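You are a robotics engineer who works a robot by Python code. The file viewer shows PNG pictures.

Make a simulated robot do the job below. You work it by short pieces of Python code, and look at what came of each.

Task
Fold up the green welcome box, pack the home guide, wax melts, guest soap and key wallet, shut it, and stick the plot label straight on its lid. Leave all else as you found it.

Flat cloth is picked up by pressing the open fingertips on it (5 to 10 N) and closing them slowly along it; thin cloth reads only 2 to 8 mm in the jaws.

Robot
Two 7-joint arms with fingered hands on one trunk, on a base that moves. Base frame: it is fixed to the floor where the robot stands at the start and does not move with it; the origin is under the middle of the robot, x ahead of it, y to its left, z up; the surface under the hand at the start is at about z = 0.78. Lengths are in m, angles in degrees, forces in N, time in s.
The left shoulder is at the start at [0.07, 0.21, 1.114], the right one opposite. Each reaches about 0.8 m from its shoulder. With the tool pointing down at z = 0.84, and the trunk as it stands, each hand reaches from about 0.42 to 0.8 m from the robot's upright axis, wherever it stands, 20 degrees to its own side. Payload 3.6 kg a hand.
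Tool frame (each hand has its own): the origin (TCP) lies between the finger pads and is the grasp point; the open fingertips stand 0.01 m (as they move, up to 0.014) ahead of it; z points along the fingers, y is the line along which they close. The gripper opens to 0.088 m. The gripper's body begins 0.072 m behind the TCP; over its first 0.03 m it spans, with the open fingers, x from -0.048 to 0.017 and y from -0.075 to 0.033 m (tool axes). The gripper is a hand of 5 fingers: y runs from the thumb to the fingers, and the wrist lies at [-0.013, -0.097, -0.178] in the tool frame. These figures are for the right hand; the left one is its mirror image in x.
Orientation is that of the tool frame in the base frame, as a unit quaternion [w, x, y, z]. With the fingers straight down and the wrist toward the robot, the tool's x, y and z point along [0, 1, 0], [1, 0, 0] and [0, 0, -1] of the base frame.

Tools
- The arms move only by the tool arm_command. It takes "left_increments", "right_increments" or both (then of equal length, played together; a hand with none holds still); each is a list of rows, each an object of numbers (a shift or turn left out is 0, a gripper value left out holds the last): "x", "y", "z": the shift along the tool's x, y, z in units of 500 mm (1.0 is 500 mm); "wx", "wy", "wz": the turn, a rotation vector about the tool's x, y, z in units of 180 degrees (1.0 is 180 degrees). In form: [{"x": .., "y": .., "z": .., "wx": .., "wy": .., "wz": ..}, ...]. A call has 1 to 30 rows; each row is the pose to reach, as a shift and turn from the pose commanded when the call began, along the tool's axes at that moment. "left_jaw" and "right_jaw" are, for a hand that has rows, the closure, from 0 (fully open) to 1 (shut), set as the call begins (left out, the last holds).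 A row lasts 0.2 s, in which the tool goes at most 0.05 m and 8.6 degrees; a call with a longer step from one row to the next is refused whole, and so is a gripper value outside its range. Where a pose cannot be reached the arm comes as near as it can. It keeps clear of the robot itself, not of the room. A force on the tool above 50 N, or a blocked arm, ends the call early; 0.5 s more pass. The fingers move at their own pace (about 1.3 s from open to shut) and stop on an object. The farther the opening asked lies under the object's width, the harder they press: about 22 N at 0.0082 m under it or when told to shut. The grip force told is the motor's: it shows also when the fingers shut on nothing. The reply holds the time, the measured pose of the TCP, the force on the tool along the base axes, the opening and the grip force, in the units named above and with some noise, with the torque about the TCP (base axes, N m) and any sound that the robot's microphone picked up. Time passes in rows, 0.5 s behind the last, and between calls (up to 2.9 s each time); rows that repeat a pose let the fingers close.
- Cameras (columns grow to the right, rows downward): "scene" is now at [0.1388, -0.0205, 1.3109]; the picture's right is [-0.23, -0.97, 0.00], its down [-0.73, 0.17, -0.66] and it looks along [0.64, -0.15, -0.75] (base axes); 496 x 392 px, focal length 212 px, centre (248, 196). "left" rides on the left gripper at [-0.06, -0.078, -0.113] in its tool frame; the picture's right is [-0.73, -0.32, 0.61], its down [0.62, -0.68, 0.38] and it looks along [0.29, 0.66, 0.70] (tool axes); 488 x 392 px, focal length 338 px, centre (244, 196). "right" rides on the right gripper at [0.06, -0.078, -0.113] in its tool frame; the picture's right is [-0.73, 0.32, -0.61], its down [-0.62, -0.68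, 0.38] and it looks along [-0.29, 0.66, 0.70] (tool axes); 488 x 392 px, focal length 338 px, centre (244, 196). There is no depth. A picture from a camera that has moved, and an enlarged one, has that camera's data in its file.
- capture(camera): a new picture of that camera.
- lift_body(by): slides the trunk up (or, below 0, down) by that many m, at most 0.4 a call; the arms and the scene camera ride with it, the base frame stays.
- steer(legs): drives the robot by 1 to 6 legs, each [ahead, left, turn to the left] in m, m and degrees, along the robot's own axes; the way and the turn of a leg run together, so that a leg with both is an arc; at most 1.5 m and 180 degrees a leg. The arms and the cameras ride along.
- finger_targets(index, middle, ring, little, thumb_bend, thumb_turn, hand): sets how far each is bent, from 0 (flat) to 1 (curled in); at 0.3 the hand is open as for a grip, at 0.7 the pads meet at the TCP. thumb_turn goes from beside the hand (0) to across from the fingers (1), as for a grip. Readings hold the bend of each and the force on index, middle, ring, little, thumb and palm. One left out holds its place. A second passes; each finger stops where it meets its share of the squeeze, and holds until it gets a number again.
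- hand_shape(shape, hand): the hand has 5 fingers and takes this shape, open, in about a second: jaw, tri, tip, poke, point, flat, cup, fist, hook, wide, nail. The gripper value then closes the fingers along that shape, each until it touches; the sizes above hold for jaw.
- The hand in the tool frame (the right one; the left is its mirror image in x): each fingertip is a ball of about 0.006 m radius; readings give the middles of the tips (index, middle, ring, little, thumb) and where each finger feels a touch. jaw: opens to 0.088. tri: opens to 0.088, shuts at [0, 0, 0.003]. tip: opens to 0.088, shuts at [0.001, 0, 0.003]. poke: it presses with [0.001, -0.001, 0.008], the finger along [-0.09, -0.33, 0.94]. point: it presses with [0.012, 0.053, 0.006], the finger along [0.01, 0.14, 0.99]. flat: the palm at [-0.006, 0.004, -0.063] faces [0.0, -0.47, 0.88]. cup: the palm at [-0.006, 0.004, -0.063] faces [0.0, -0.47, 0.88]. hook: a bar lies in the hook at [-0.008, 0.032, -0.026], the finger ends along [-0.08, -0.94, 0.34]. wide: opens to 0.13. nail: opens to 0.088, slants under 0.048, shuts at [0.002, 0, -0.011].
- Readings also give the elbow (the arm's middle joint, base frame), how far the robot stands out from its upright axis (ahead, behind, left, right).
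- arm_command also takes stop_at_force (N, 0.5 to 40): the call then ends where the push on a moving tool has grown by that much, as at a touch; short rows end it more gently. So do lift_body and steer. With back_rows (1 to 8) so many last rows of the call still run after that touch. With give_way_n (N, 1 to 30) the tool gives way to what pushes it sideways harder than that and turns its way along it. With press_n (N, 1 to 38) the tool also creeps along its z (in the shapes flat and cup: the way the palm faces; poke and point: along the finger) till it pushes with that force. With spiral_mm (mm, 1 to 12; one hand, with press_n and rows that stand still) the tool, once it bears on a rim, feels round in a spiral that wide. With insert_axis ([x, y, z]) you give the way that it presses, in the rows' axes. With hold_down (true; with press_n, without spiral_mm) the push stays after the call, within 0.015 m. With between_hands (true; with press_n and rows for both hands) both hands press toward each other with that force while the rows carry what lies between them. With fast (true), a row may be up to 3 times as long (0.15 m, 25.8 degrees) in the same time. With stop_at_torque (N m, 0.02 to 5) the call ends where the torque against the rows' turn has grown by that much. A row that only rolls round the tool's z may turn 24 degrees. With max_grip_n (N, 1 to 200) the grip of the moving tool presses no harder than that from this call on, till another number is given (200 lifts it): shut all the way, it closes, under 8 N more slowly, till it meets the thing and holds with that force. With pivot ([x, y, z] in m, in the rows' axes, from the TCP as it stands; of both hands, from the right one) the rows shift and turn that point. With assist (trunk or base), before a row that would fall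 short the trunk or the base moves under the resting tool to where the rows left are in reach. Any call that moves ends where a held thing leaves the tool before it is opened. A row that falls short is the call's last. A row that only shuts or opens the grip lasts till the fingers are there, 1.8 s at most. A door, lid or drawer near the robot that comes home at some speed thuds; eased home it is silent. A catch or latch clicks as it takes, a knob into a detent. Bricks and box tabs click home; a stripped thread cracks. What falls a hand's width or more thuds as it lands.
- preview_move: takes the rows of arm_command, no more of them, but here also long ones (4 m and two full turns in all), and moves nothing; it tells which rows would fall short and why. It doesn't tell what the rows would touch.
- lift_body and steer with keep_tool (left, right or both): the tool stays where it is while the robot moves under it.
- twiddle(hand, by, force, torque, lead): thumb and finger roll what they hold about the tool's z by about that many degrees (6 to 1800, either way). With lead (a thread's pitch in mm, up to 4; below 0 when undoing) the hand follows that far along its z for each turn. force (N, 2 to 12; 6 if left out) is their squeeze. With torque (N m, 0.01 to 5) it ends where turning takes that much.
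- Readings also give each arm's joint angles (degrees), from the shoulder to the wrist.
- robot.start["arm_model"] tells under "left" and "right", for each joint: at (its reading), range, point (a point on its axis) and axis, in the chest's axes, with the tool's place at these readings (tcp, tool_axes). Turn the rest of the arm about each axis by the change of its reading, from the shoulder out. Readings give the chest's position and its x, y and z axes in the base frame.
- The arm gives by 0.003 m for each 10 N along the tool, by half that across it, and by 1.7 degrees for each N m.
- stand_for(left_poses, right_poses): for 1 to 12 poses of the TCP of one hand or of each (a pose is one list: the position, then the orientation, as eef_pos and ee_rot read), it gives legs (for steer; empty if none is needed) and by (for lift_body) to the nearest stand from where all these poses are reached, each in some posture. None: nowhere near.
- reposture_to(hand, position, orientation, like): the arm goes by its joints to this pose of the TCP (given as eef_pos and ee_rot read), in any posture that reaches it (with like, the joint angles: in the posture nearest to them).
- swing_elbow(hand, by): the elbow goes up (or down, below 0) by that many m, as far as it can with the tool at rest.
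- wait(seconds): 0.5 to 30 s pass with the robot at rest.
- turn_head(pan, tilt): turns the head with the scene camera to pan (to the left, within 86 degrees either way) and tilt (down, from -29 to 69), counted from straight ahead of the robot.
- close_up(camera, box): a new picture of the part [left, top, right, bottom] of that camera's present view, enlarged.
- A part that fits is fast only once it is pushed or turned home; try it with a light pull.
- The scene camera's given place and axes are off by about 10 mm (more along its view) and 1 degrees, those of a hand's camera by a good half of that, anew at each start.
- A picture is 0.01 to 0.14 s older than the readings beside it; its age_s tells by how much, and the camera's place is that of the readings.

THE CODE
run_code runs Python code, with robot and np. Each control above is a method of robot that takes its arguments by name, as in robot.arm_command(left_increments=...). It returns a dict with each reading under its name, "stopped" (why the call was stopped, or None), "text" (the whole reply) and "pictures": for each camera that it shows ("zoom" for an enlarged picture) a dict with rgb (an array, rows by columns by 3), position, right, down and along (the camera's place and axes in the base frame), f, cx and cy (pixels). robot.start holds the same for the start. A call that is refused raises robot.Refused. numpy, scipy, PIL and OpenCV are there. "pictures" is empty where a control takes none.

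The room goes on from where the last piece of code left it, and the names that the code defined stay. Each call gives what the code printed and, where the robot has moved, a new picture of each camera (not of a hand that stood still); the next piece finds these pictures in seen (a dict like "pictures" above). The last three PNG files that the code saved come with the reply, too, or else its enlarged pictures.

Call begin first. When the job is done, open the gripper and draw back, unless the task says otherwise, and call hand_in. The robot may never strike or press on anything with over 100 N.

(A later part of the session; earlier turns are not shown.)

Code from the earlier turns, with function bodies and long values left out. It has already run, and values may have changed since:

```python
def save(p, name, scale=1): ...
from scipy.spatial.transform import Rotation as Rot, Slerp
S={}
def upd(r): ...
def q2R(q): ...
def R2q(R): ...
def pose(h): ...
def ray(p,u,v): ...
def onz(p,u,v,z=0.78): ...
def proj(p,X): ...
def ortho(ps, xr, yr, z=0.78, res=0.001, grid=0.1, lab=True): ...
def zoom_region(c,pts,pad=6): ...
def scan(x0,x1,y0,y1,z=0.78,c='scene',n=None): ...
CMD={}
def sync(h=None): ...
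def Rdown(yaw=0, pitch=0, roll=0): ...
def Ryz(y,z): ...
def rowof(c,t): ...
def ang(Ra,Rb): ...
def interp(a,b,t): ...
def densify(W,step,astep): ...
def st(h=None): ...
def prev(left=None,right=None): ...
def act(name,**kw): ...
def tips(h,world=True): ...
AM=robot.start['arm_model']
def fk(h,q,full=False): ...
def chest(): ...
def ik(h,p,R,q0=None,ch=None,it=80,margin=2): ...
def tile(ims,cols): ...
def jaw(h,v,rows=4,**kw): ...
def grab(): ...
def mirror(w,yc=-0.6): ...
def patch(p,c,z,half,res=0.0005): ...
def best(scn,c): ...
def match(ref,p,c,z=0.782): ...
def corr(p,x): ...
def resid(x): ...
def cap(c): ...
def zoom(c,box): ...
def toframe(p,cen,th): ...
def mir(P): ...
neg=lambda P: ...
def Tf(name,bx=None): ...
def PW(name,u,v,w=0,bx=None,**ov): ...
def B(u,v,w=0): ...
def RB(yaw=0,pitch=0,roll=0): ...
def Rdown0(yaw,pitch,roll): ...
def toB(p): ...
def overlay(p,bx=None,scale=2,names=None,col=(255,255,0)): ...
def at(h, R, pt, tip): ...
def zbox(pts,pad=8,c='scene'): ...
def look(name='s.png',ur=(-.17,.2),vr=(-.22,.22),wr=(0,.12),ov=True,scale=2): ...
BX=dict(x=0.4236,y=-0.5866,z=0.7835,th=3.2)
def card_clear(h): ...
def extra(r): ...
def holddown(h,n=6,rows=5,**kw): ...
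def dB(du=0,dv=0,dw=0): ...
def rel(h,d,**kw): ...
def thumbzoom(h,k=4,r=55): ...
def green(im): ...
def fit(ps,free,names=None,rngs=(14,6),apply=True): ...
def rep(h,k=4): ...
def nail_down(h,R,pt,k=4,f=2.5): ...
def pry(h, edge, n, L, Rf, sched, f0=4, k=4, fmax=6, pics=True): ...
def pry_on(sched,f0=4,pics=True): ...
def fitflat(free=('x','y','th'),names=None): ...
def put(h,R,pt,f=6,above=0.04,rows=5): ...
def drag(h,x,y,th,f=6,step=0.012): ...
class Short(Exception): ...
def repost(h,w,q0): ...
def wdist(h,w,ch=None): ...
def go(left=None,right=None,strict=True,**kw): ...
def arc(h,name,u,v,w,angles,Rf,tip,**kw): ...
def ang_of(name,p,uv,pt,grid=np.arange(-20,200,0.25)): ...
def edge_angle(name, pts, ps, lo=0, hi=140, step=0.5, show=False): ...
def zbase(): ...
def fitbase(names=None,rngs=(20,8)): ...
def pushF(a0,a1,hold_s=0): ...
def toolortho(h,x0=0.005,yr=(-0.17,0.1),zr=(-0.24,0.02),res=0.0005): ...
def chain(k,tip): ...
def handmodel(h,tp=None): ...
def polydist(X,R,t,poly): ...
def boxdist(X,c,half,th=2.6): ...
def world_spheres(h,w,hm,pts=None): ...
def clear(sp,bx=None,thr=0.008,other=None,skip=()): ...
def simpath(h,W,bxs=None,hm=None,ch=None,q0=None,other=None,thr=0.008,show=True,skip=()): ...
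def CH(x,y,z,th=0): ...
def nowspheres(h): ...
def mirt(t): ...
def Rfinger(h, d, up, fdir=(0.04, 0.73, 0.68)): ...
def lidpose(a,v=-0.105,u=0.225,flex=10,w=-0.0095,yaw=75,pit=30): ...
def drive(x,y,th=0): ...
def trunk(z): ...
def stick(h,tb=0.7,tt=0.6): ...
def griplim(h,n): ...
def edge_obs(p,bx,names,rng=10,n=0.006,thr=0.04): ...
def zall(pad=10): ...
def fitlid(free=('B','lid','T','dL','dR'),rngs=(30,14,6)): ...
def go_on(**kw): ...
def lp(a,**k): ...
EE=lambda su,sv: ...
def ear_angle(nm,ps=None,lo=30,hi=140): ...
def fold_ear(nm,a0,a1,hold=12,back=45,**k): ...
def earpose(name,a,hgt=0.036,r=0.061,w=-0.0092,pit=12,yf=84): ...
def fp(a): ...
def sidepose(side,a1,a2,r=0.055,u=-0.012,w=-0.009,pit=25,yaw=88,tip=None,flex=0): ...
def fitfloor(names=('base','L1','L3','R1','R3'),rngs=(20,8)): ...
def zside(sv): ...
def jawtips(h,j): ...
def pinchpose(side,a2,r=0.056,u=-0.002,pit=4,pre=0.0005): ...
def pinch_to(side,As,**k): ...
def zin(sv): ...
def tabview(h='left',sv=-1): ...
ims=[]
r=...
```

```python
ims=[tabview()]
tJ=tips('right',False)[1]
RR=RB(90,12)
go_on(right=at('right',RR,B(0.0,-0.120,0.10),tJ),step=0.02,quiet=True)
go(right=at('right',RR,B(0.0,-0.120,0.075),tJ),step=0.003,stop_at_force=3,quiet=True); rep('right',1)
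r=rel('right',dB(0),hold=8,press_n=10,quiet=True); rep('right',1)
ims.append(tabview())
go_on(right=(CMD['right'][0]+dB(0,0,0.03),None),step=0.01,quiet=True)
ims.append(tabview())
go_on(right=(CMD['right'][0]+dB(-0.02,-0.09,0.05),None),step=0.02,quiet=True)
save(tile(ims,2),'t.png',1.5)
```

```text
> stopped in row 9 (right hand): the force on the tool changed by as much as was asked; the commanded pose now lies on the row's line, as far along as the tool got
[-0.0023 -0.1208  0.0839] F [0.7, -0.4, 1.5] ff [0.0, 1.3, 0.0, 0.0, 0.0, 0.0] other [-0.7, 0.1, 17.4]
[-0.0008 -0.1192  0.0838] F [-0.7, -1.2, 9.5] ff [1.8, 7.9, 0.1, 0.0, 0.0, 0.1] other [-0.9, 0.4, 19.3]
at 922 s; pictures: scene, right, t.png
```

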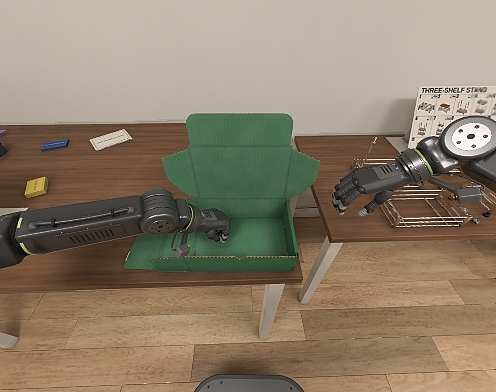

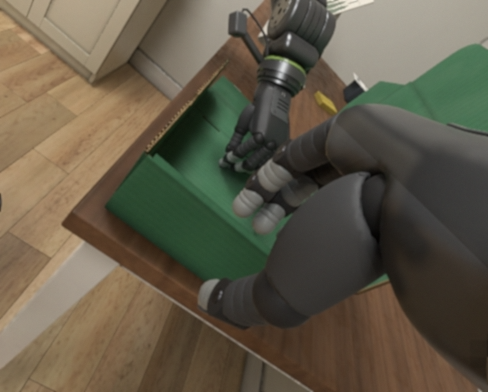

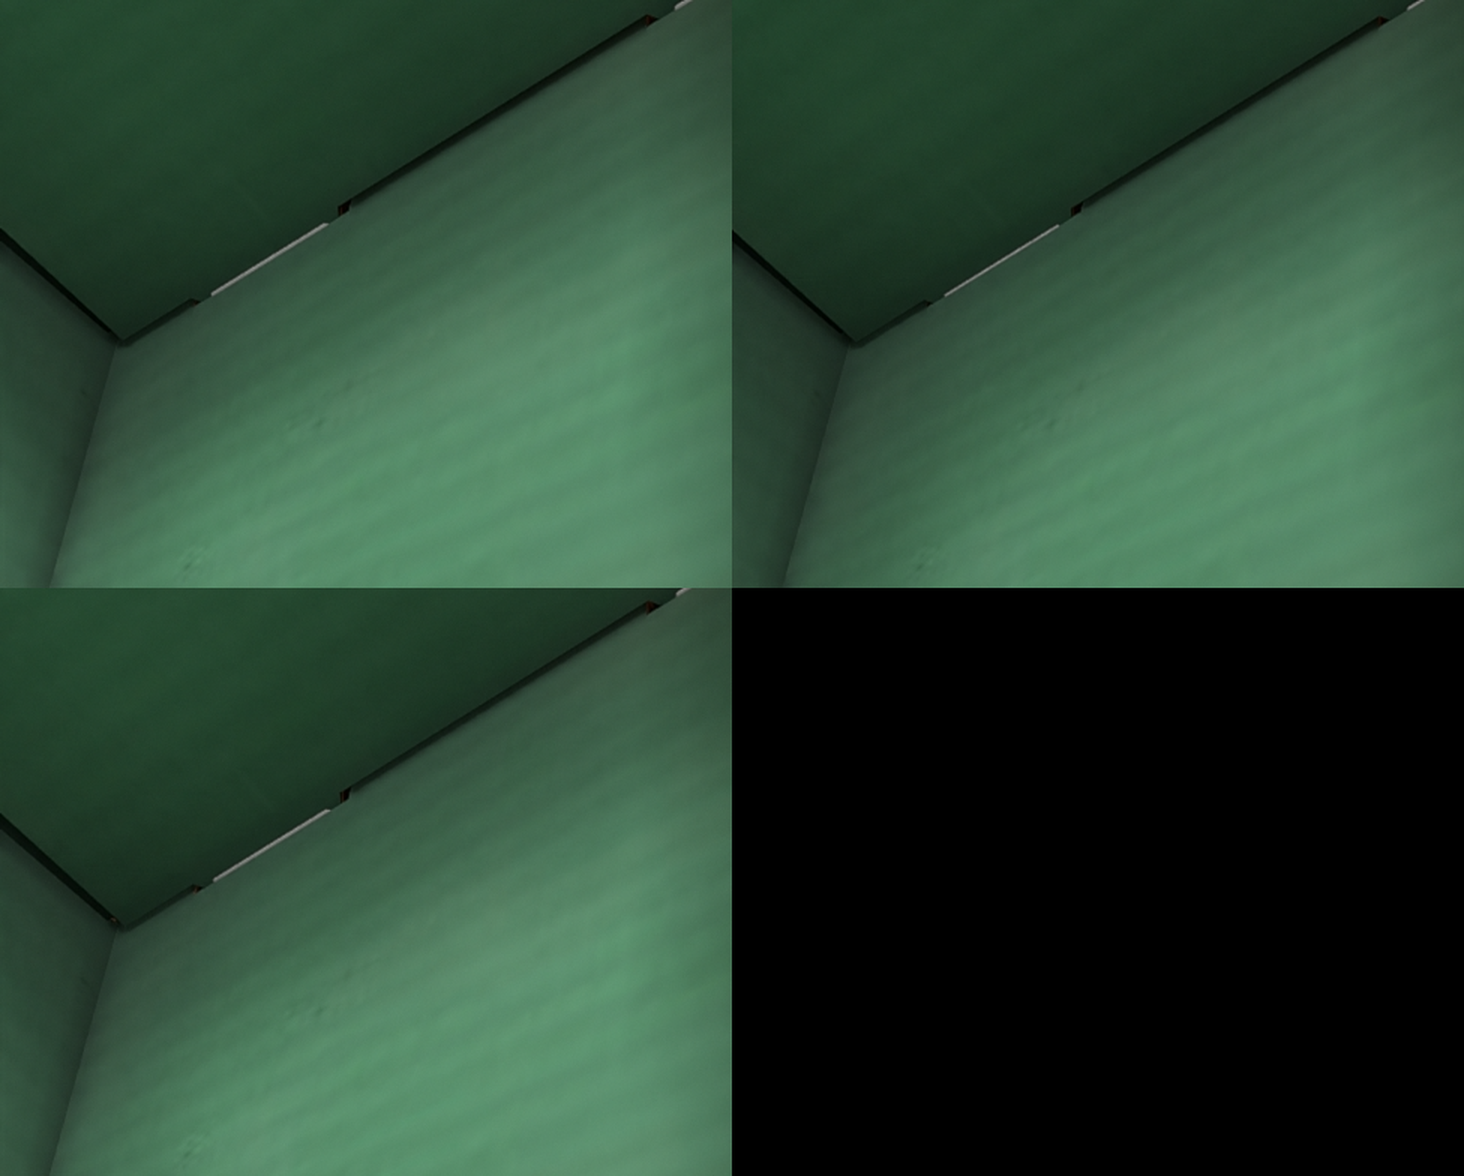

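```python
go_on(left=[(CMD['left'][0]+dB(0,0,0.04),None),(B(-0.02,0.10,0.15),RB(-55,5))],quiet=True)
go_on(left=((0.22,-0.42,1.02),Rdown(-50,10)),quiet=True)
BX.update(B=87,F=87)
def fitbox(free=('x','y','th'),names=('F','L1','L3','R1','eFL','eBL','B'),rngs=(20,8)):
    ps=[zbox([B(u,v,w) for u in(-.1,.1) for v in vr for w in(0,.08)],8) for vr in((-.14,0.05),(0,.3))]
    fit(ps,list(free),list(names),rngs=rngs); return ps
fitbox(('x','y','th','F'))
drive(-0.24,-0.66)
RR=RB(90,0)
W=[(B(0,-0.1225,0.12),RR),(B(0,-0.1225,0.05),RR)]
prev(right=W)
go_on(right=W[0],quiet=True); go_on(right=W[1],step=0.012,quiet=True)
jaw('right',1.0,rows=1,max_grip_n=10); rep('right',1)
def carry(h,x,y,th,step=0.012):
    p,R=CMD[h]; c=np.array([BX['x'],BX['y'],0]); W=[]
    for s in np.linspace(0,1,7)[1:]:
        dR=Rot.from_euler('z',s*(th-BX['th']),degrees=True).as_matrix(); W.append((dR@(p-c)+c*(1-s)+s*np.array([x,y,0]),dR@R))
    go_on(**{h:W},step=step,astep=3); BX.update(x=x,y=y,th=th)
carry('right',0.292,-0.62,20)
ps=fitbox(rngs=(30,14,6))
look(ur=(-.1,.15),vr=(-.2,.3),wr=(0,.1));
```

```text
fit 284 pts, med 0.63 {'x': 0.3007, 'y': -0.7536, 'th': 0.8, 'F': 85.8}
at [-0.2416, -0.6584, 1.0728] [-0.2431, -0.6618, -0.1]
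every row is in reach
right fingertips at the last pose, as now bent (base frame): [[0.296, -0.853, 0.831], [0.31, -0.852, 0.831], [0.324, -0.851, 0.834], [0.337, -0.85, 0.844], [0.302, -0.901, 0.831]]
[ 0.0078 -0.116   0.0456] F [0.9, -0.7, -0.4] ff [5.4, 1.8, 1.8, 1.0, 9.7, 0.0] other [-0.2, -0.1, -0.3]
right: p=[ 0.332  -0.7353  0.8349] dcmd=[-1.8975 -0.1877  1.4   ]mm/0.3deg F=[0.0, -0.3, 0.5] ff=[6.6, 1.8, 0.9, 0.0, 9.4, 0.1] gap=0.0045 q=[87.1, 22.9, -95.4, 57.1, 128.6, -75.9, -82.7]
fit 279 pts, med 0.53 {'x': 0.3076, 'y': -0.6155, 'th': 11.8}
at 938 s; pictures: scene, right, left, s.png
```

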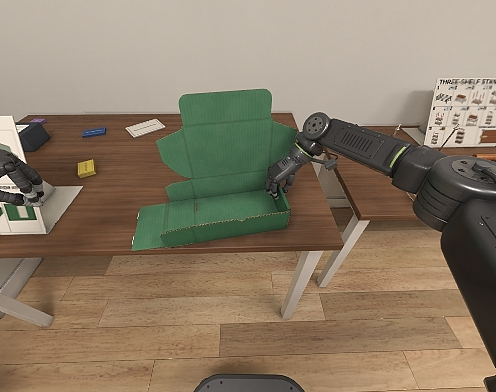

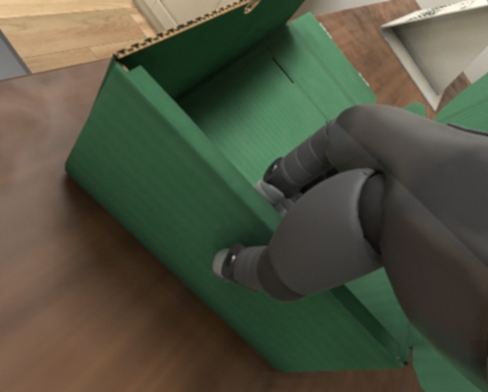

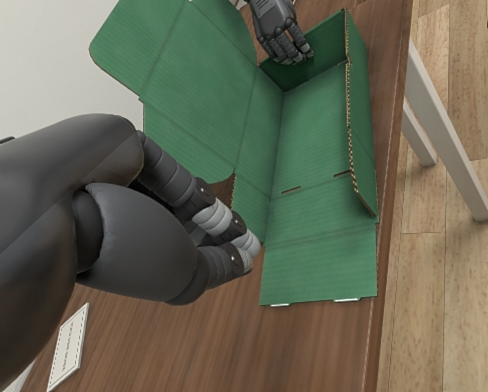

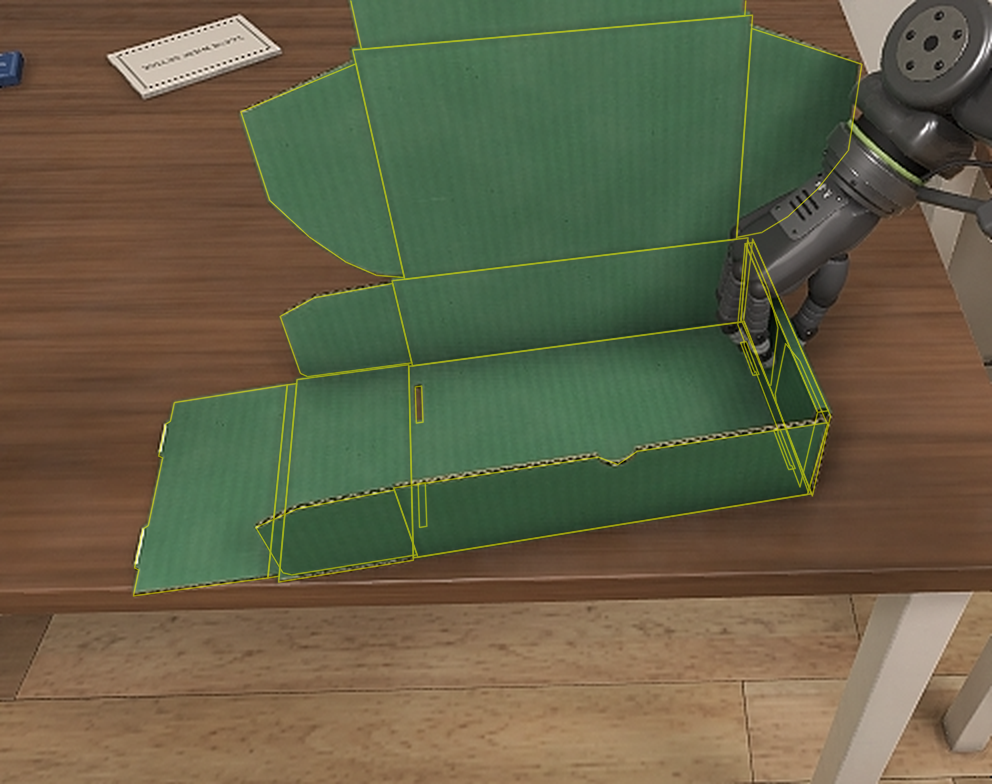

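```python
RL=Rdown(-25,0)
W=[(B(0.10,0.255,0.12),RL),(B(0.10,0.255,0.02),RL)]
simpath('left',W,None,None,thr=0.02,skip=('table',))
go_on(left=W,quiet=True)
go(left=(B(0.10,0.255,-0.002),RL),step=0.003,stop_at_force=1.8,quiet=True); rep('left',0)
go_on(left=(CMD['left'][0]+dB(-0.062,0,0),None),step=0.007,press_n=1.5)
BX.update(th=19,x=BX['x']-0.015,y=BX['y']-0.004)
ps=fitbox(rngs=(30,14,6))
go_on(left=(CMD['left'][0]+dB(0.005,0,0.13),None),quiet=True)
look(ur=(-.1,.15),vr=(-.2,.3),wr=(0,.1));
```

```text
0 [ 78  61 -69  89  83 -63   1] e=0 
1 [ 67  60 -73  86  79 -50   0] e=0 
  > stopped in row 7 (left hand): the force on the tool changed by as much as was asked; the commanded pose now lies on the row's line, as far along as the tool got
[0.1004 0.2497 0.0021] F [-0.9, 1.3, 0.6] ff [0.1, 0.0, 0.0, 0.1, 0.1, 0.1] other [0.1, 0.6, 0.2]
left: p=[ 0.2943 -0.3578  0.7907] dcmd=[0. 0. 0.]mm/0.0deg F=[0.2, 0.3, 0.0] ff=[0.1, 0.1, 0.1, 0.0, 0.0, 0.0] gap=0.0 q=[64.1, 69.2, -76.0, 102.7, 71.9, -45.2, 11.3]
fit 274 pts, med 0.72 {'x': 0.2948, 'y': -0.6199, 'th': 18.6}
at 947 s; pictures: scene, left, s.png
```

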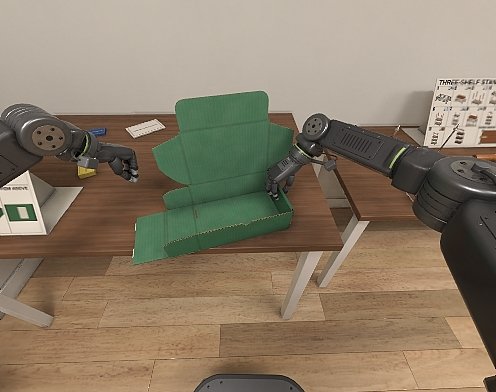

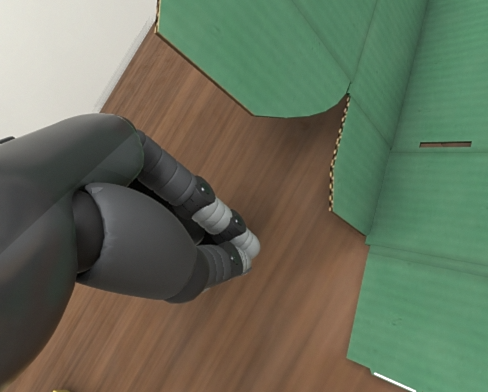

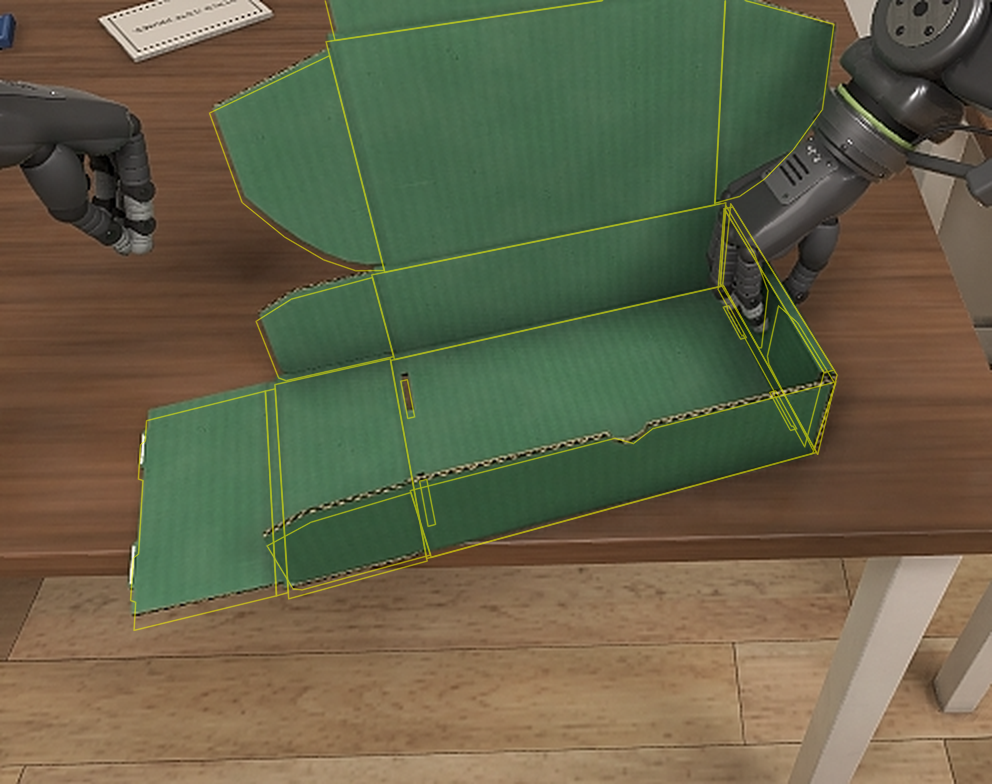

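```python
jaw('right',0.65,rows=4,max_grip_n=200)
go_on(right=(CMD['right'][0]+dB(0,0,0.085),None),step=0.015,quiet=True)
jaw('right',1.0,rows=1,max_grip_n=10)
go_on(right=(B(-0.01,-0.05,0.13),RB(55,5)),quiet=True)
BX.update(th=17.5); ps=fitbox(rngs=(20,10,6))
put('right',RB(55,5),B(0.0,-0.05,0),f=18,above=0.11,rows=8)
print(clear(nowspheres('right'),skip=('base','table'),thr=0.015))
def stick(h):
    griplim(h,200); act('hand_shape',shape='poke',hand=h)
    for i in range(3):
        act('finger_targets',index=0.03,hand=h); act('wait',seconds=1.2)
        if S[h+'_bend'][0]<0.06: break
    print(tips(h,False)[[0,4]]); return tips(h,False)[0],handmodel(h)
tSL,hmSL=stick('left')
ps=fitbox(('x','y','th','F','B'),rngs=(10,6))
for nm in('eBL','eFL'):
    L=[earpose(nm,a) for a in [-14,0,30,60,90,120]]; print(nm)
    simpath('left',[l[0] for l in L],[l[1] for l in L],hmSL,other=nowspheres('right'),thr=0.012)
look(ur=(-.1,.15),vr=(-.2,.3),wr=(0,.1));
```

```text
fit 293 pts, med 0.54 {'x': 0.2969, 'y': -0.62, 'th': 17.2}
  > stopped in row 5 (right hand): the force on the tool changed by as much as was asked; the commanded pose now lies on the row's line, as far along as the tool got
  > []
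right: p=[ 0.3132 -0.6676  0.7918] dcmd=[0. 0. 0.]mm/0.0deg F=[-1.6, -3.0, 17.3] ff=[0.1, 0.1, 0.0, 0.1, 21.5, 0.0] gap=0.0 q=[89.2, 27.6, -110.1, 83.4, 113.9, -30.6, -31.6]
['R1/ring_:13', 'R2/palm:10', 'R2/ring_:10', 'R3/palm:10', 'R3/ring_:11']
[[-0.0098  0.0789 -0.0178]
 [-0.0075 -0.0014 -0.034 ]]
fit 260 pts, med 0.33 {'x': 0.2966, 'y': -0.6192, 'th': 17.1, 'F': 85.7, 'B': 86.4}
eBL
0 [ 60  53 -63  60 122 -68 -80] e=0 eBL/index1:-5 eBL/indextip:1
1 [ 58  56 -63  66 123 -66 -78] e=0 eBL/index1:-1 eBL/indextip:1
2 [ 53  64 -64  82 122 -56 -70] e=0 eBL/index2:2 eBL/indextip:1
3 [ 52  69 -65  95 118 -46 -60] e=0 eBL/index2:4 eBL/indextip:1
4 [ 53  70 -69 103 108 -39 -46] e=0 eBL/index2:5 eBL/indextip:1
5 [ 56  67 -72 106  96 -35 -30] e=0 eBL/index2:5 eBL/indextip:1
eFL
0 [ 51  89 -79 123 120 -31 -63] e=0 eFL/index1:-5 eFL/indextip:1
1 [ 51  88 -78 120 122 -33 -65] e=0 eFL/index1:-1 eFL/indextip:1
2 [ 53  84 -77 114 123 -37 -65] e=0 eFL/index2:2 eFL/indextip:1
3 [ 55  78 -76 109 120 -39 -61] e=0 eFL/index2:4 eFL/indextip:1
4 [ 58  73 -76 107 115 -39 -55] e=0 eFL/index2:5 eFL/indextip:1
5 [ 60  69 -78 108 109 -37 -47] e=0 eFL/index2:5 eFL/indextip:1
at 968 s; pictures: scene, right, left, s.png
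```

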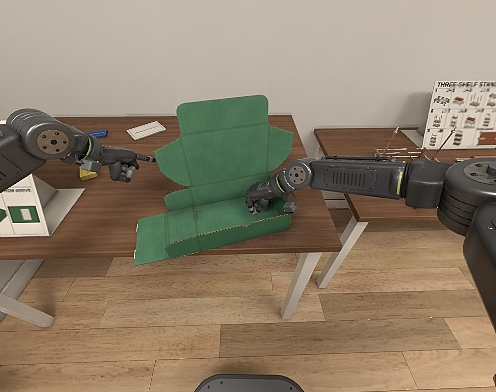

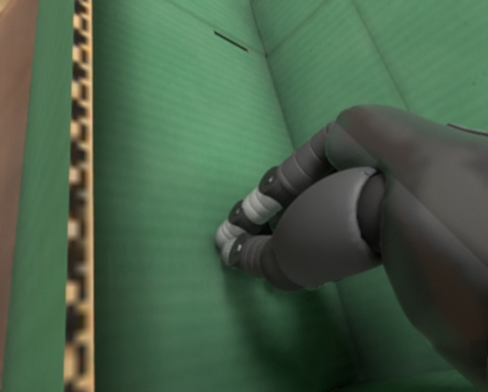

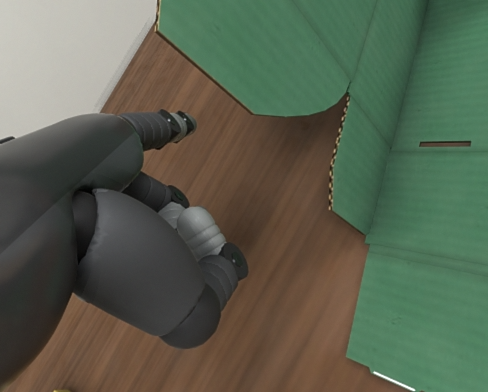

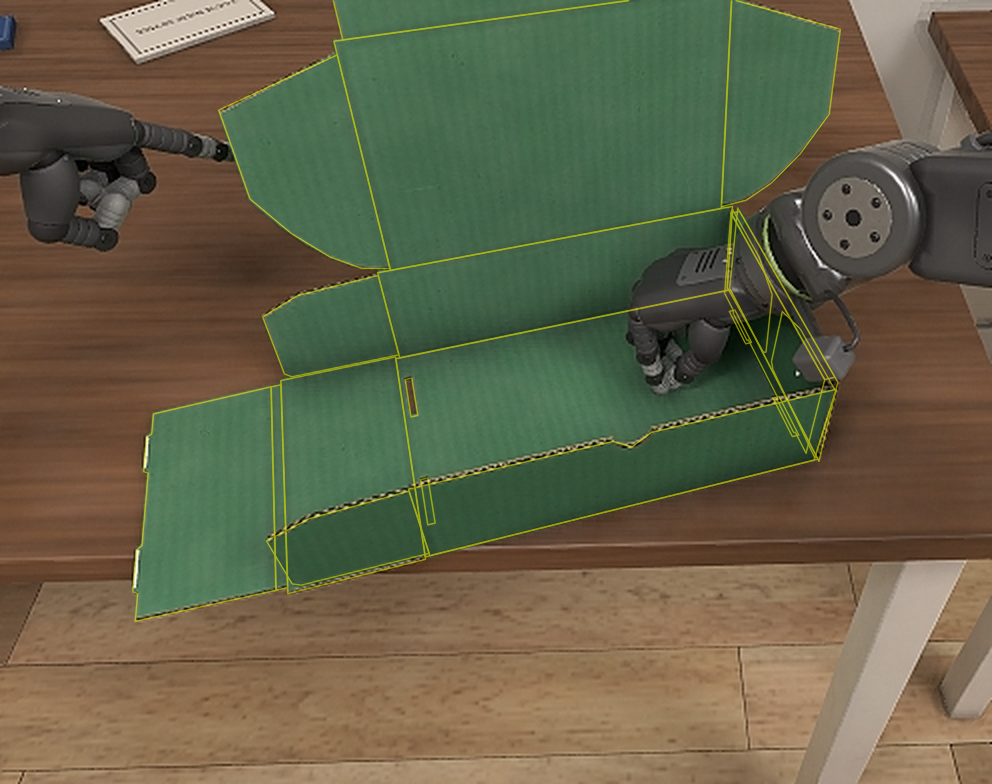

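```python
w0=earpose('eBL',-16)[0]
pre=[(CMD['left'][0]+dB(-0.01,0.03,0),None),(w0[0]+dB(0,0.04,0.03),w0[1]),(w0[0]+dB(0,0.03,0),w0[1]),w0]
simpath('left',pre[1:],None,hmSL,thr=0.03,skip=('table','L1','L2','L3'))
go_on(left=pre,step=0.02,quiet=True); rep('left',0); print(card_clear('left'))
fold_ear('eBL',-14,119,hold=14)
```

```text
0 [ 62  56 -63  59 124 -73 -81] e=0 eBL/index2:27 eBL/indextip:23 card/wrist:16
1 [ 60  54 -63  56 124 -71 -84] e=0 eBL/index2:20 eBL/indextip:19 card/wrist:22
2 [ 60  52 -64  59 122 -68 -80] e=0 eBL/index1:15 eBL/indextip:17
[0.1096 0.1807 0.0327] F [0.2, -0.8, -0.6] ff [0.0, 0.0, 0.1, 0.0, 0.1, 0.0] other [-1.5, -3.9, 18.1]
0.11880514680739859
13 [0.0781 0.1857 0.0366] F [0.3, -0.3, -0.1] ff [0.8, 0.0, 0.2, 0.0, 0.1, 0.0] other [-2.9, -3.1, 18.8]
39 [0.0567 0.1799 0.0355] F [0.8, 1.0, 0.6] ff [0.4, 0.0, 0.1, 0.0, 0.0, 0.0] other [-2.7, -3.3, 18.2]
66 [0.0277 0.1524 0.0446] F [0.0, 0.9, -0.4] ff [0.7, 0.0, 0.1, 0.0, 0.0, 0.0] other [-0.3, -3.6, 17.8]
92 [0.023  0.1329 0.0335] F [-0.5, 0.2, 0.7] ff [0.9, 0.1, 0.0, 0.0, 0.0, 0.0] other [-2.7, -3.1, 18.7]
119 [0.0297 0.1021 0.0428] F [-2.1, 0.2, -0.4] ff [0.8, 0.0, 0.1, 0.0, 0.0, 0.0] other [-1.4, -2.7, 18.0]
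eBL (np.float64(122.0), np.float32(0.052))
eBL (np.float64(94.0), np.float32(0.004))
at 997 s; pictures: scene, left, held.png, s.png
```

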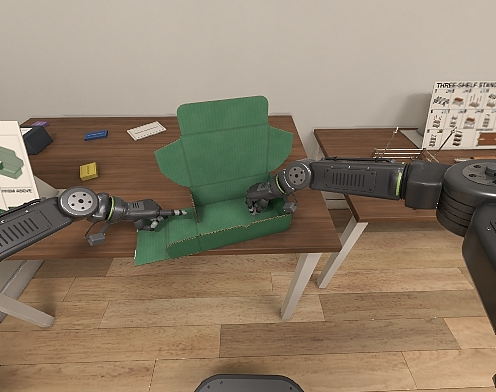

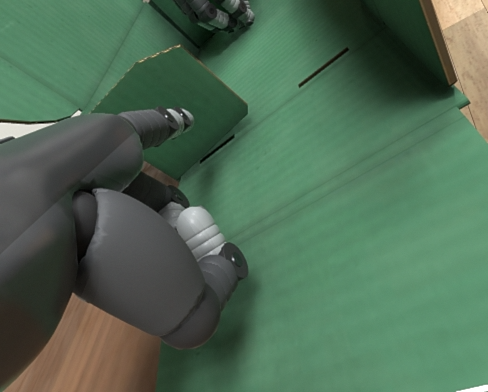

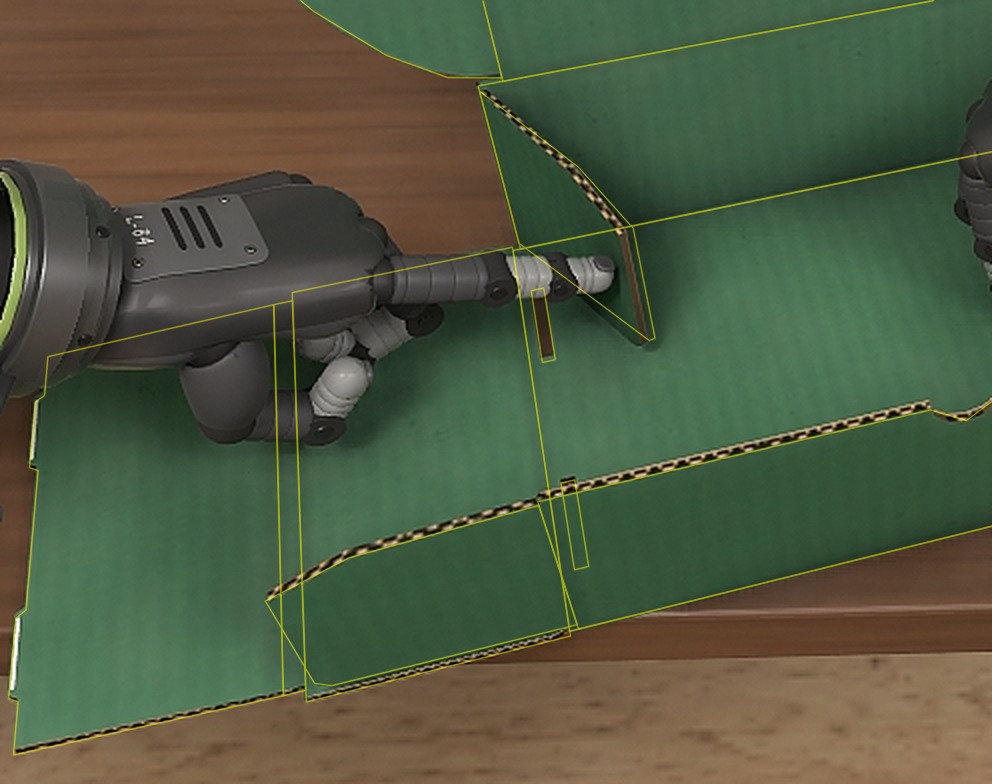

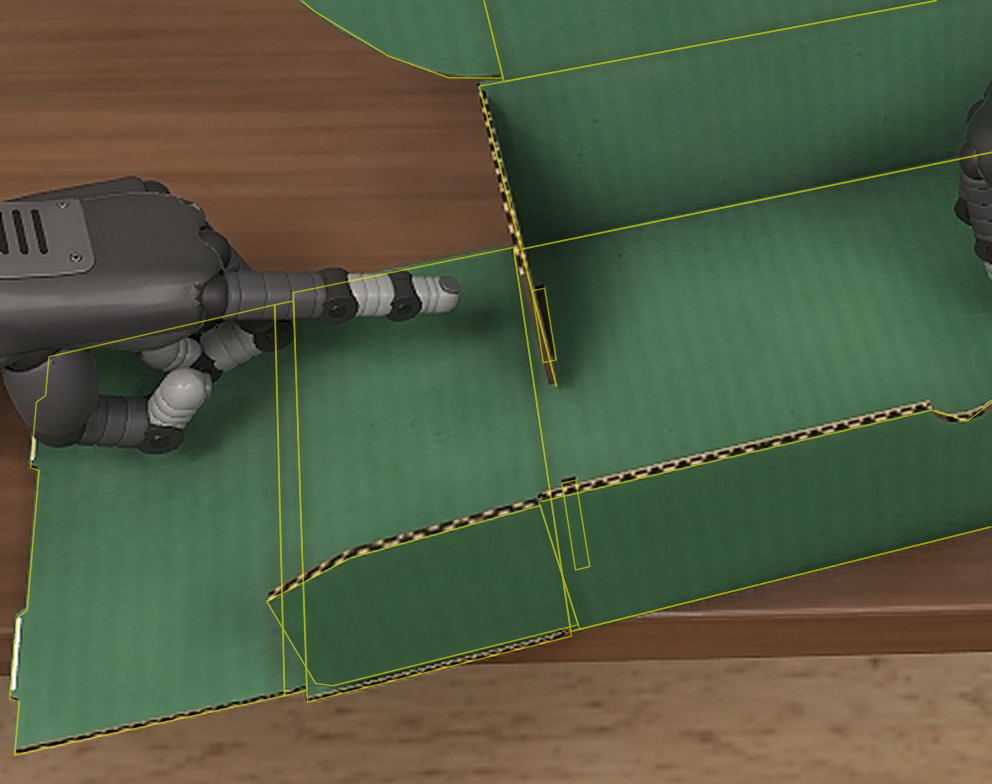

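```python
def checked(h,W,bxs=None,hm=None,minclear=0.004,skip=(),other=True,n=4):
    # interpolate, and refuse if anything not in skip comes closer than minclear
    hm=handmodel(h) if hm is None else hm; oth=nowspheres('left' if h=='right' else 'right') if other else None
    cur=CMD[h]; q=None; bad=[]
    for i,w in enumerate(W):
        w=(cur[0] if w[0] is None else w[0],cur[1] if w[1] is None else w[1])
        for t in np.linspace(0,1,n+1)[1:]:
            x=interp(cur,w,t); q,e,pts=ik(h,*x,q0=q,margin=1)
            c=clear(world_spheres(h,x,hm,pts),None if bxs is None else bxs[i],minclear,oth,skip)
            if c or e>0.003: bad.append((i,round(t,2),round(e,3),c))
        cur=w
    if bad: raise Short(str(bad))
    return W
w0=earpose('eFL',-16)[0]
pre=[(CMD['left'][0]+dB(-0.01,0.07,0.012),CMD['left'][1]),(w0[0]+dB(0.0,0.045,0.015),w0[1]),w0]
go_on(left=checked('left',pre,hm=hmSL),step=0.02,quiet=True); rep('left',0)
fold_ear('eFL',-14,119,hold=12)
```

```text
[-0.1108  0.1774  0.0335] F [-0.5, -0.5, 0.5] ff [0.0, 0.0, 0.0, 0.0, 0.0, 0.0] other [-1.5, -1.7, 18.3]
13 [-0.079   0.181   0.0416] F [-0.7, -0.1, -0.5] ff [0.8, 0.0, 0.0, 0.1, 0.1, 0.0] other [-1.7, -1.7, 18.7]
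39 [-0.0603  0.1767  0.0374] F [-1.2, 0.2, -1.0] ff [0.7, 0.1, 0.0, 0.1, 0.0, 0.0] other [-0.5, -1.3, 17.8]
66 [-0.0279  0.1565  0.0387] F [-0.3, 1.2, -0.1] ff [0.9, 0.1, 0.0, 0.0, 0.0, 0.0] other [-1.3, -2.0, 18.6]
92 [-0.0226  0.1338  0.0343] F [0.0, 0.5, 0.1] ff [0.8, 0.1, 0.0, 0.0, 0.0, 0.0] other [-0.7, -0.9, 18.6]
119 [-0.0286  0.1036  0.0351] F [-0.1, 0.7, 0.3] ff [0.9, 0.0, 0.1, 0.0, 0.0, 0.1] other [-1.2, -0.7, 18.3]
eFL (np.float64(115.0), np.float32(0.041))
eFL (np.float64(97.5), np.float32(0.065))
at 1027 s; pictures: scene, left, held.png, s.png
```

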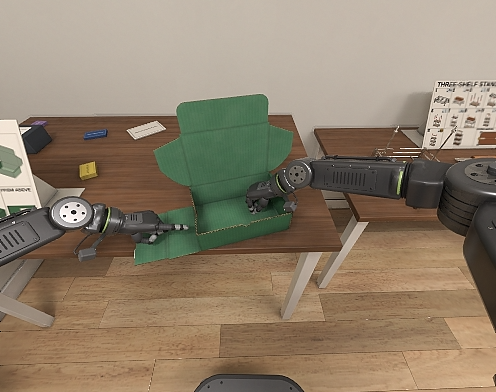

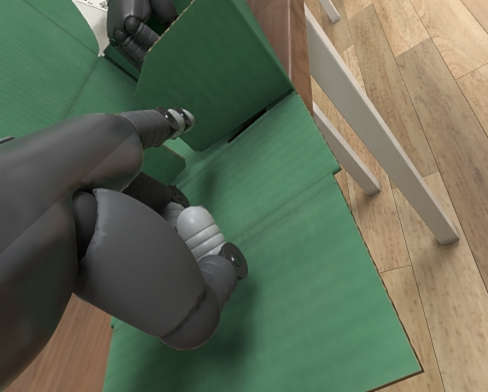

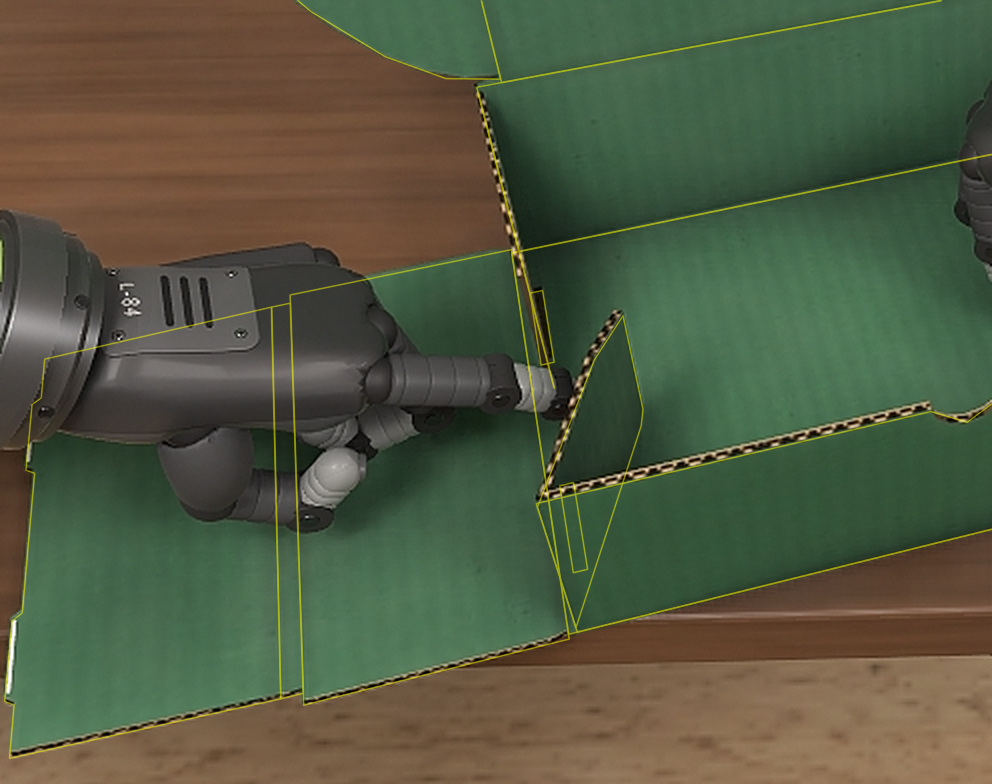

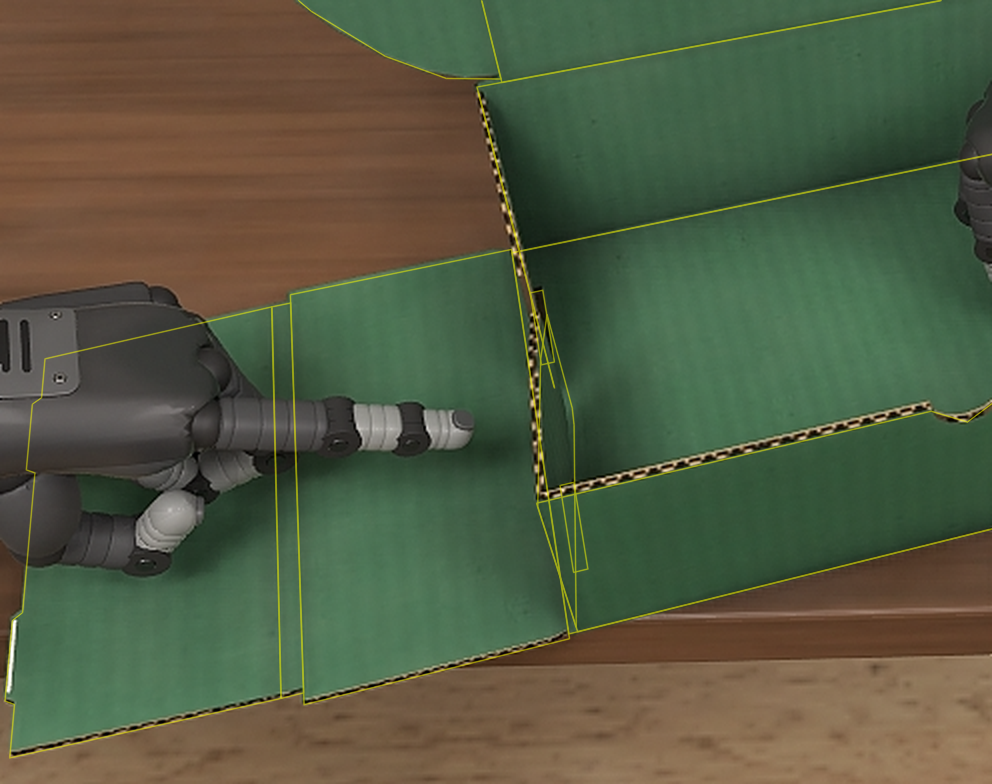

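```python
def sp(a1,a2,r,u,w,pit,yaw): return sidepose('L',a1,a2,r=r,u=u,w=w,pit=pit,yaw=yaw)
L=[sp(0,0,0.105,-0.09,0.06,28,62),sp(0,0,0.10,-0.09,-0.024,28,62),sp(0,0,0.058,-0.059,-0.024,28,62),sp(5,4,0.056,-0.058,-0.009,28,62),sp(20,4,0.055,-0.045,-0.009,28,68),sp(35,4,0.055,-0.025,-0.009,26,76),sp(50,4,0.055,-0.012,-0.009,24,84),sp(65,4,0.055,-0.012,-0.009,22,88),sp(88,4,0.055,-0.012,-0.009,18,88)]
simpath('left',[l[0] for l in L],[l[1] for l in L],hmSL,other=nowspheres('right'),thr=0.02)
prev(left=[l[0] for l in L]);
```

```text
0 [  92  114 -126  117  161  -33 -106] e=0 
1 [ 102  109 -144  112  161  -28 -113] e=25 
2 [ 102   99 -144  115  161  -18 -106] e=37 L3/index1:4 L3/indextip:15 table/index2:19 table/indextip:15
3 [ 106  103 -144  116  161  -21 -106] e=18 L3/index1:-7 L3/indextip:0 table/indextip:16
4 [ 111   99 -144  111  161  -29 -104] e=5 L3/index2:-2 L3/indextip:0
5 [ 111   91 -138  105  161  -38  -98] e=0 L3/index2:1 L3/indextip:0
6 [ 113   82 -136  100  160  -45  -95] e=0 L3/index2:2 L3/indextip:0
7 [ 115   77 -135  101  158  -46  -89] e=0 L3/index2:4 L3/indextip:0
8 [ 119   70 -135  105  153  -39  -77] e=0 L3/index2:6 L3/indextip:0
every row is in reach
left fingertips at the last pose, as now bent (base frame): [[0.245, -0.495, 0.925], [0.234, -0.408, 0.919], [0.245, -0.399, 0.924], [0.254, -0.394, 0.929], [0.221, -0.417, 0.914]]
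at 1027 s; pictures: scene
```

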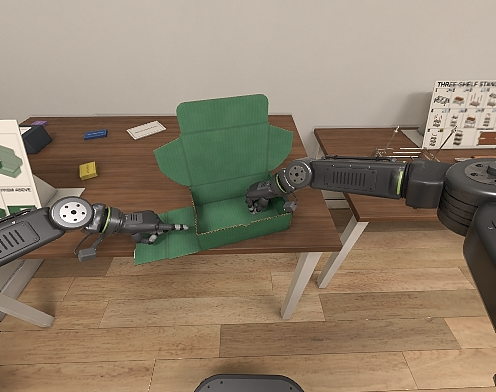

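```python
st('left')
go_on(left=[(CMD['left'][0]+dB(0,0.06,0.02),None),L[0][0]],step=0.025); print(S['left_elbow'],card_clear('left'))
go_on(left=L[1][0],step=0.015); go_on(left=L[2][0],step=0.008); rep('left',0)
for l in L[3:]:
    go_on(left=l[0],step=0.008,quiet=True); print(l[1]['L1'],end=' '); rep('left',0)
    BX.update(L1=l[1]['L1'],L2=2,L3=2)
    if np.linalg.norm(S['left_ft_force'])>7: break
save(overlay(zside(1)),'s.png')
```

```text
left: p=[ 0.2053 -0.4148  0.7903] dcmd=[-0.8445 -0.8191  0.5384]mm/0.2deg F=[0.0, -0.3, 0.9] ff=[0.0, 0.0, 0.0, 0.1, 0.0, 0.0] gap=0.0674 q=[47.3, 75.2, -64.8, 108.7, 114.4, -41.7, -55.8]
left: p=[ 0.0807 -0.2928  0.7903] dcmd=[-0.3399  1.0222 -0.4422]mm/0.2deg F=[-0.5, -0.1, 0.4] ff=[0.1, 0.1, 0.0, 0.0, 0.0, 0.0] gap=0.0674 q=[87.2, 113.9, -122.8, 117.7, 165.1, -32.7, -109.9]
[-0.2763, -0.1582, 1.0597] 0.23158464702502352
  > left hand out of reach, approached as far as the arm can: row 6 (row 6: joint 2, 3 at its end (1 is at the shoulder); short by 0.006 m and 0.0 degrees)
left: p=[ 0.0807 -0.2974  0.7121] dcmd=[-1.8127  1.2003  5.3578]mm/0.3deg F=[-0.3, -0.8, 0.2] ff=[0.0, 0.0, 0.0, 0.0, 0.0, 0.0] gap=0.0671 q=[142.8, 146.7, -146.7, 108.1, 107.2, -62.1, -79.2]
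  > left hand out of reach, approached as far as the arm can: row 1 (row 1: joint 2, 3 at its end (1 is at the shoulder); short by 0.006 m and 0.0 degrees)
  !! far from command ['left']
left: p=[ 0.0821 -0.298   0.7139] dcmd=[-42.4087  31.6057   7.1578]mm/0.2deg F=[0.2, -0.3, -0.8] ff=[0.0, 0.0, 0.1, 0.1, 0.0, 0.0] gap=0.067 q=[142.8, 146.5, -146.7, 108.2, 107.0, -61.9, -78.9]
right: p=[ 0.3128 -0.6677  0.7926] dcmd=[-0.4 -0.1  0.8]mm/0.4deg F=[0.4, -1.5, 18.6] ff=[0.0, 0.1, 0.1, 0.0, 0.0, 0.1] gap=0.0 q=[89.5, 27.7, -109.7, 83.4, 114.2, -31.0, -31.7]
left: p=[ 0.0821 -0.298   0.7139] dcmd=[0. 0. 0.]mm/0.0deg F=[0.2, -0.3, -0.8] ff=[0.0, 0.0, 0.1, 0.1, 0.0, 0.0] gap=0.067 q=[142.8, 146.5, -146.7, 108.2, 107.0, -61.9, -78.9]
Traceback (most recent call last):
  File "code97", line 4, in <module>
    go_on(left=L[1][0],step=0.015); go_on(left=L[2][0],step=0.008); rep('left',0)
                                    ~~~~~^^^^^^^^^^^^^^^^^^^^^^^^^
  File "code64", line 6, in go_on
    if 'held thing' not in r['stopped']: raise Short(r['stopped'])
                                         ^^^^^^^^^^^^^^^^^^^^^^^^^
Short: short
at 1032 s; pictures: scene, left
```

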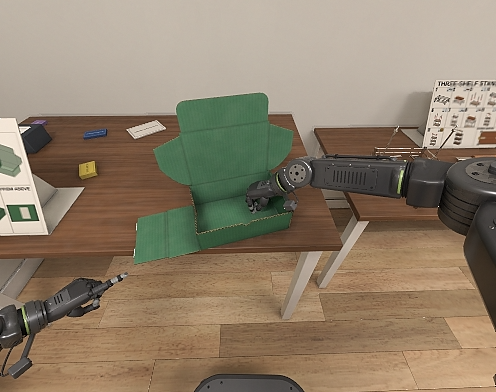

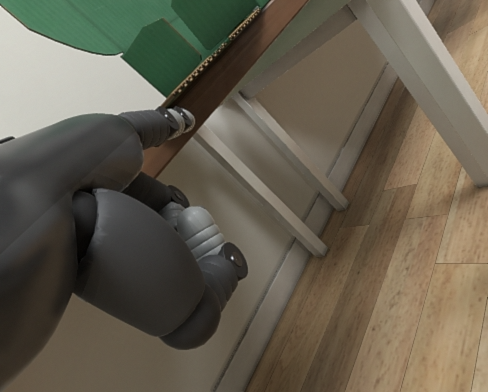

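```python
def margin(h,q):
    rg=np.array(AM[h]['range']); return np.min(np.minimum(q-rg[:,0],rg[:,1]-q))
def postures(h,W,ch=None,n=40,top=5,seed=0):
    rng=np.random.default_rng(seed); rg=np.array(AM[h]['range']); out=[]
    for i in range(n):
        q=rng.uniform([-20,0,-130,50,-150,-70,-150],[150,120,60,130,150,70,150]); qs=[]; ok=True
        for w in W:
            q,e,pts=ik(h,*w,q0=q,ch=ch,margin=1,it=60)
            if e>0.001: ok=False; break
            qs.append((q,pts))
        if ok: out.append((min(margin(h,q) for q,_ in qs),qs))
    out.sort(key=lambda x:-x[0])
    for m,qs in out[:top]: print(round(m),np.round(qs[0][0]).astype(int),qs[0][1][3],'->',np.round(qs[-1][0]).astype(int),qs[-1][1][3])
    return out
o=postures('left',[l[0] for l in L[1:]],n=60,top=10)
```

```text
30 [  57   96 -115  107   30   35   24] [-0.1867 -0.1411  1.0628] -> [ 77  75 -84 105 -49  48 119] [-0.07   -0.1605  1.0496]
24 [  67   96 -123  107   27   35   26] [-0.1912 -0.1413  1.0598] -> [ 84  75 -92 105 -46  47 117] [-0.0688 -0.1604  1.0591]
18 [  0  96 -62 107  40  38  16] [-0.1633 -0.1411  1.0764] -> [ 36  65 -31 105 -68  63 130] [-0.0732 -0.1763  0.9712]
18 [ -1  96 -61 107  40  39  16] [-0.1625 -0.1411  1.0769] -> [ 35  65 -31 105 -68  63 130] [-0.0732 -0.177   0.9695]
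16 [-50  53  24 107 132 -42 -94] [-0.2944 -0.1978  0.9374] -> [ 36  65 -31 105 112 -63 -50] [-0.0732 -0.1769  0.9697]
16 [-50  53  24 107 -48  42  86] [-0.2943 -0.1975  0.9378] -> [ 36  65 -31 105 -68  63 130] [-0.0732 -0.1769  0.9697]
16 [-50  53  24 107 -47  42  85] [-0.2938 -0.1967  0.9389] -> [ 35  65 -31 105 -68  63 130] [-0.0732 -0.177   0.9696]
15 [-43  43  27 107 119 -51 -86] [-0.3042 -0.2284  0.8983] -> [ 32  62 -25 105 109 -66 -49] [-0.0724 -0.1827  0.956 ]
15 [-51  54  24 107 -46  41  84] [-0.2923 -0.194   0.9428] -> [ 35  65 -30 105 -68  63 130] [-0.0731 -0.1776  0.9681]
14 [-42  42  28 107 -63  52  96] [-0.3046 -0.2338  0.8919] -> [ 32  62 -24 105 -72  67 132] [-0.0721 -0.1846  0.9521]
at 1032 s; pictures: none, as the robot has not moved
```

```python
go(left=(CMD['left'][0]+[-0.01,0.01,0.06],None),step=0.012,strict=False)
go(left=(CMD['left'][0]+[0.0,0.0,0.12],None),step=0.02,strict=False)
print(S['left_elbow'])
```

```text
left: p=[ 0.0723 -0.2879  0.7732] dcmd=[ 0.2  0.1 -0.7]mm/0.1deg F=[-0.2, -0.9, -0.4] ff=[0.0, 0.1, 0.0, 0.0, 0.0, 0.1] gap=0.0671 q=[130.0, 137.4, -138.6, 115.8, 117.8, -55.6, -75.7]
left: p=[ 0.0737 -0.2877  0.8924] dcmd=[ 1.6  0.3 -1.5]mm/0.2deg F=[0.0, -0.6, 0.4] ff=[0.0, 0.0, 0.0, 0.0, 0.0, 0.1] gap=0.0671 q=[119.8, 131.1, -115.9, 125.7, 125.0, -57.2, -59.7]
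[-0.3254, -0.2005, 0.9683]
at 1035 s; pictures: scene, left
```

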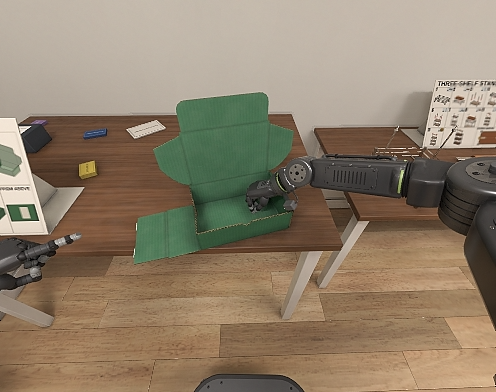

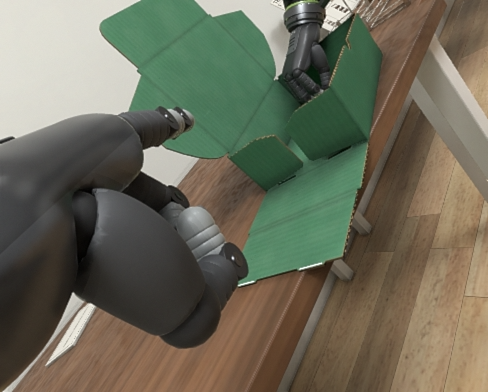

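```python
def repost_safe(h,w,q0,hm=None,thr=0.03,do=True):
    hm=handmodel(h) if hm is None else hm
    q,e,pts=ik(h,*w,q0=q0); qa=np.array(S[h+'_joint angles']); c,Cc=chest(); oth=nowspheres('left' if h=='right' else 'right'); bad=[]
    print(np.round(q),round(e,4),pts[3]); lo=[]
    for t in np.linspace(0,1,15):
        p,R,pts,_=fk(h,qa*(1-t)+q*t,True); x=(Cc@p+c,Cc@R); lo.append(x[0])
        cl=clear(world_spheres(h,x,hm,pts@Cc.T+c),None,thr,oth)
        if cl: bad.append((round(t,2),cl))
    print('range',np.min(lo,0),np.max(lo,0),bad)
    if bad or e>0.002 or not do: return False
    act('reposture_to',hand=h,position=list(map(float,w[0])),orientation=R2q(w[1]),like=list(map(float,q))); st(h); return True
w=(np.array([0.04,-0.30,0.90]),L[0][0][1])
repost_safe('left',w,[57,96,-100,125,20,30,30])
```

```text
[ 49. 130. -85. 131.   8.  38.  61.] 0.0 [-0.3041 -0.1927  1.1873]
range [ 0.04   -0.3     0.8685] [ 0.1088 -0.1478  0.9275] []
left: p=[ 0.0392 -0.299   0.8999] dcmd=[0. 0. 0.]mm/0.0deg F=[0.3, 0.3, 0.3] ff=[0.0, 0.1, 0.0, 0.0, 0.1, 0.0] gap=0.0671 q=[46.8, 130.1, -84.3, 131.0, 10.6, 39.1, 58.1]
at 1038 s; pictures: scene, left
```

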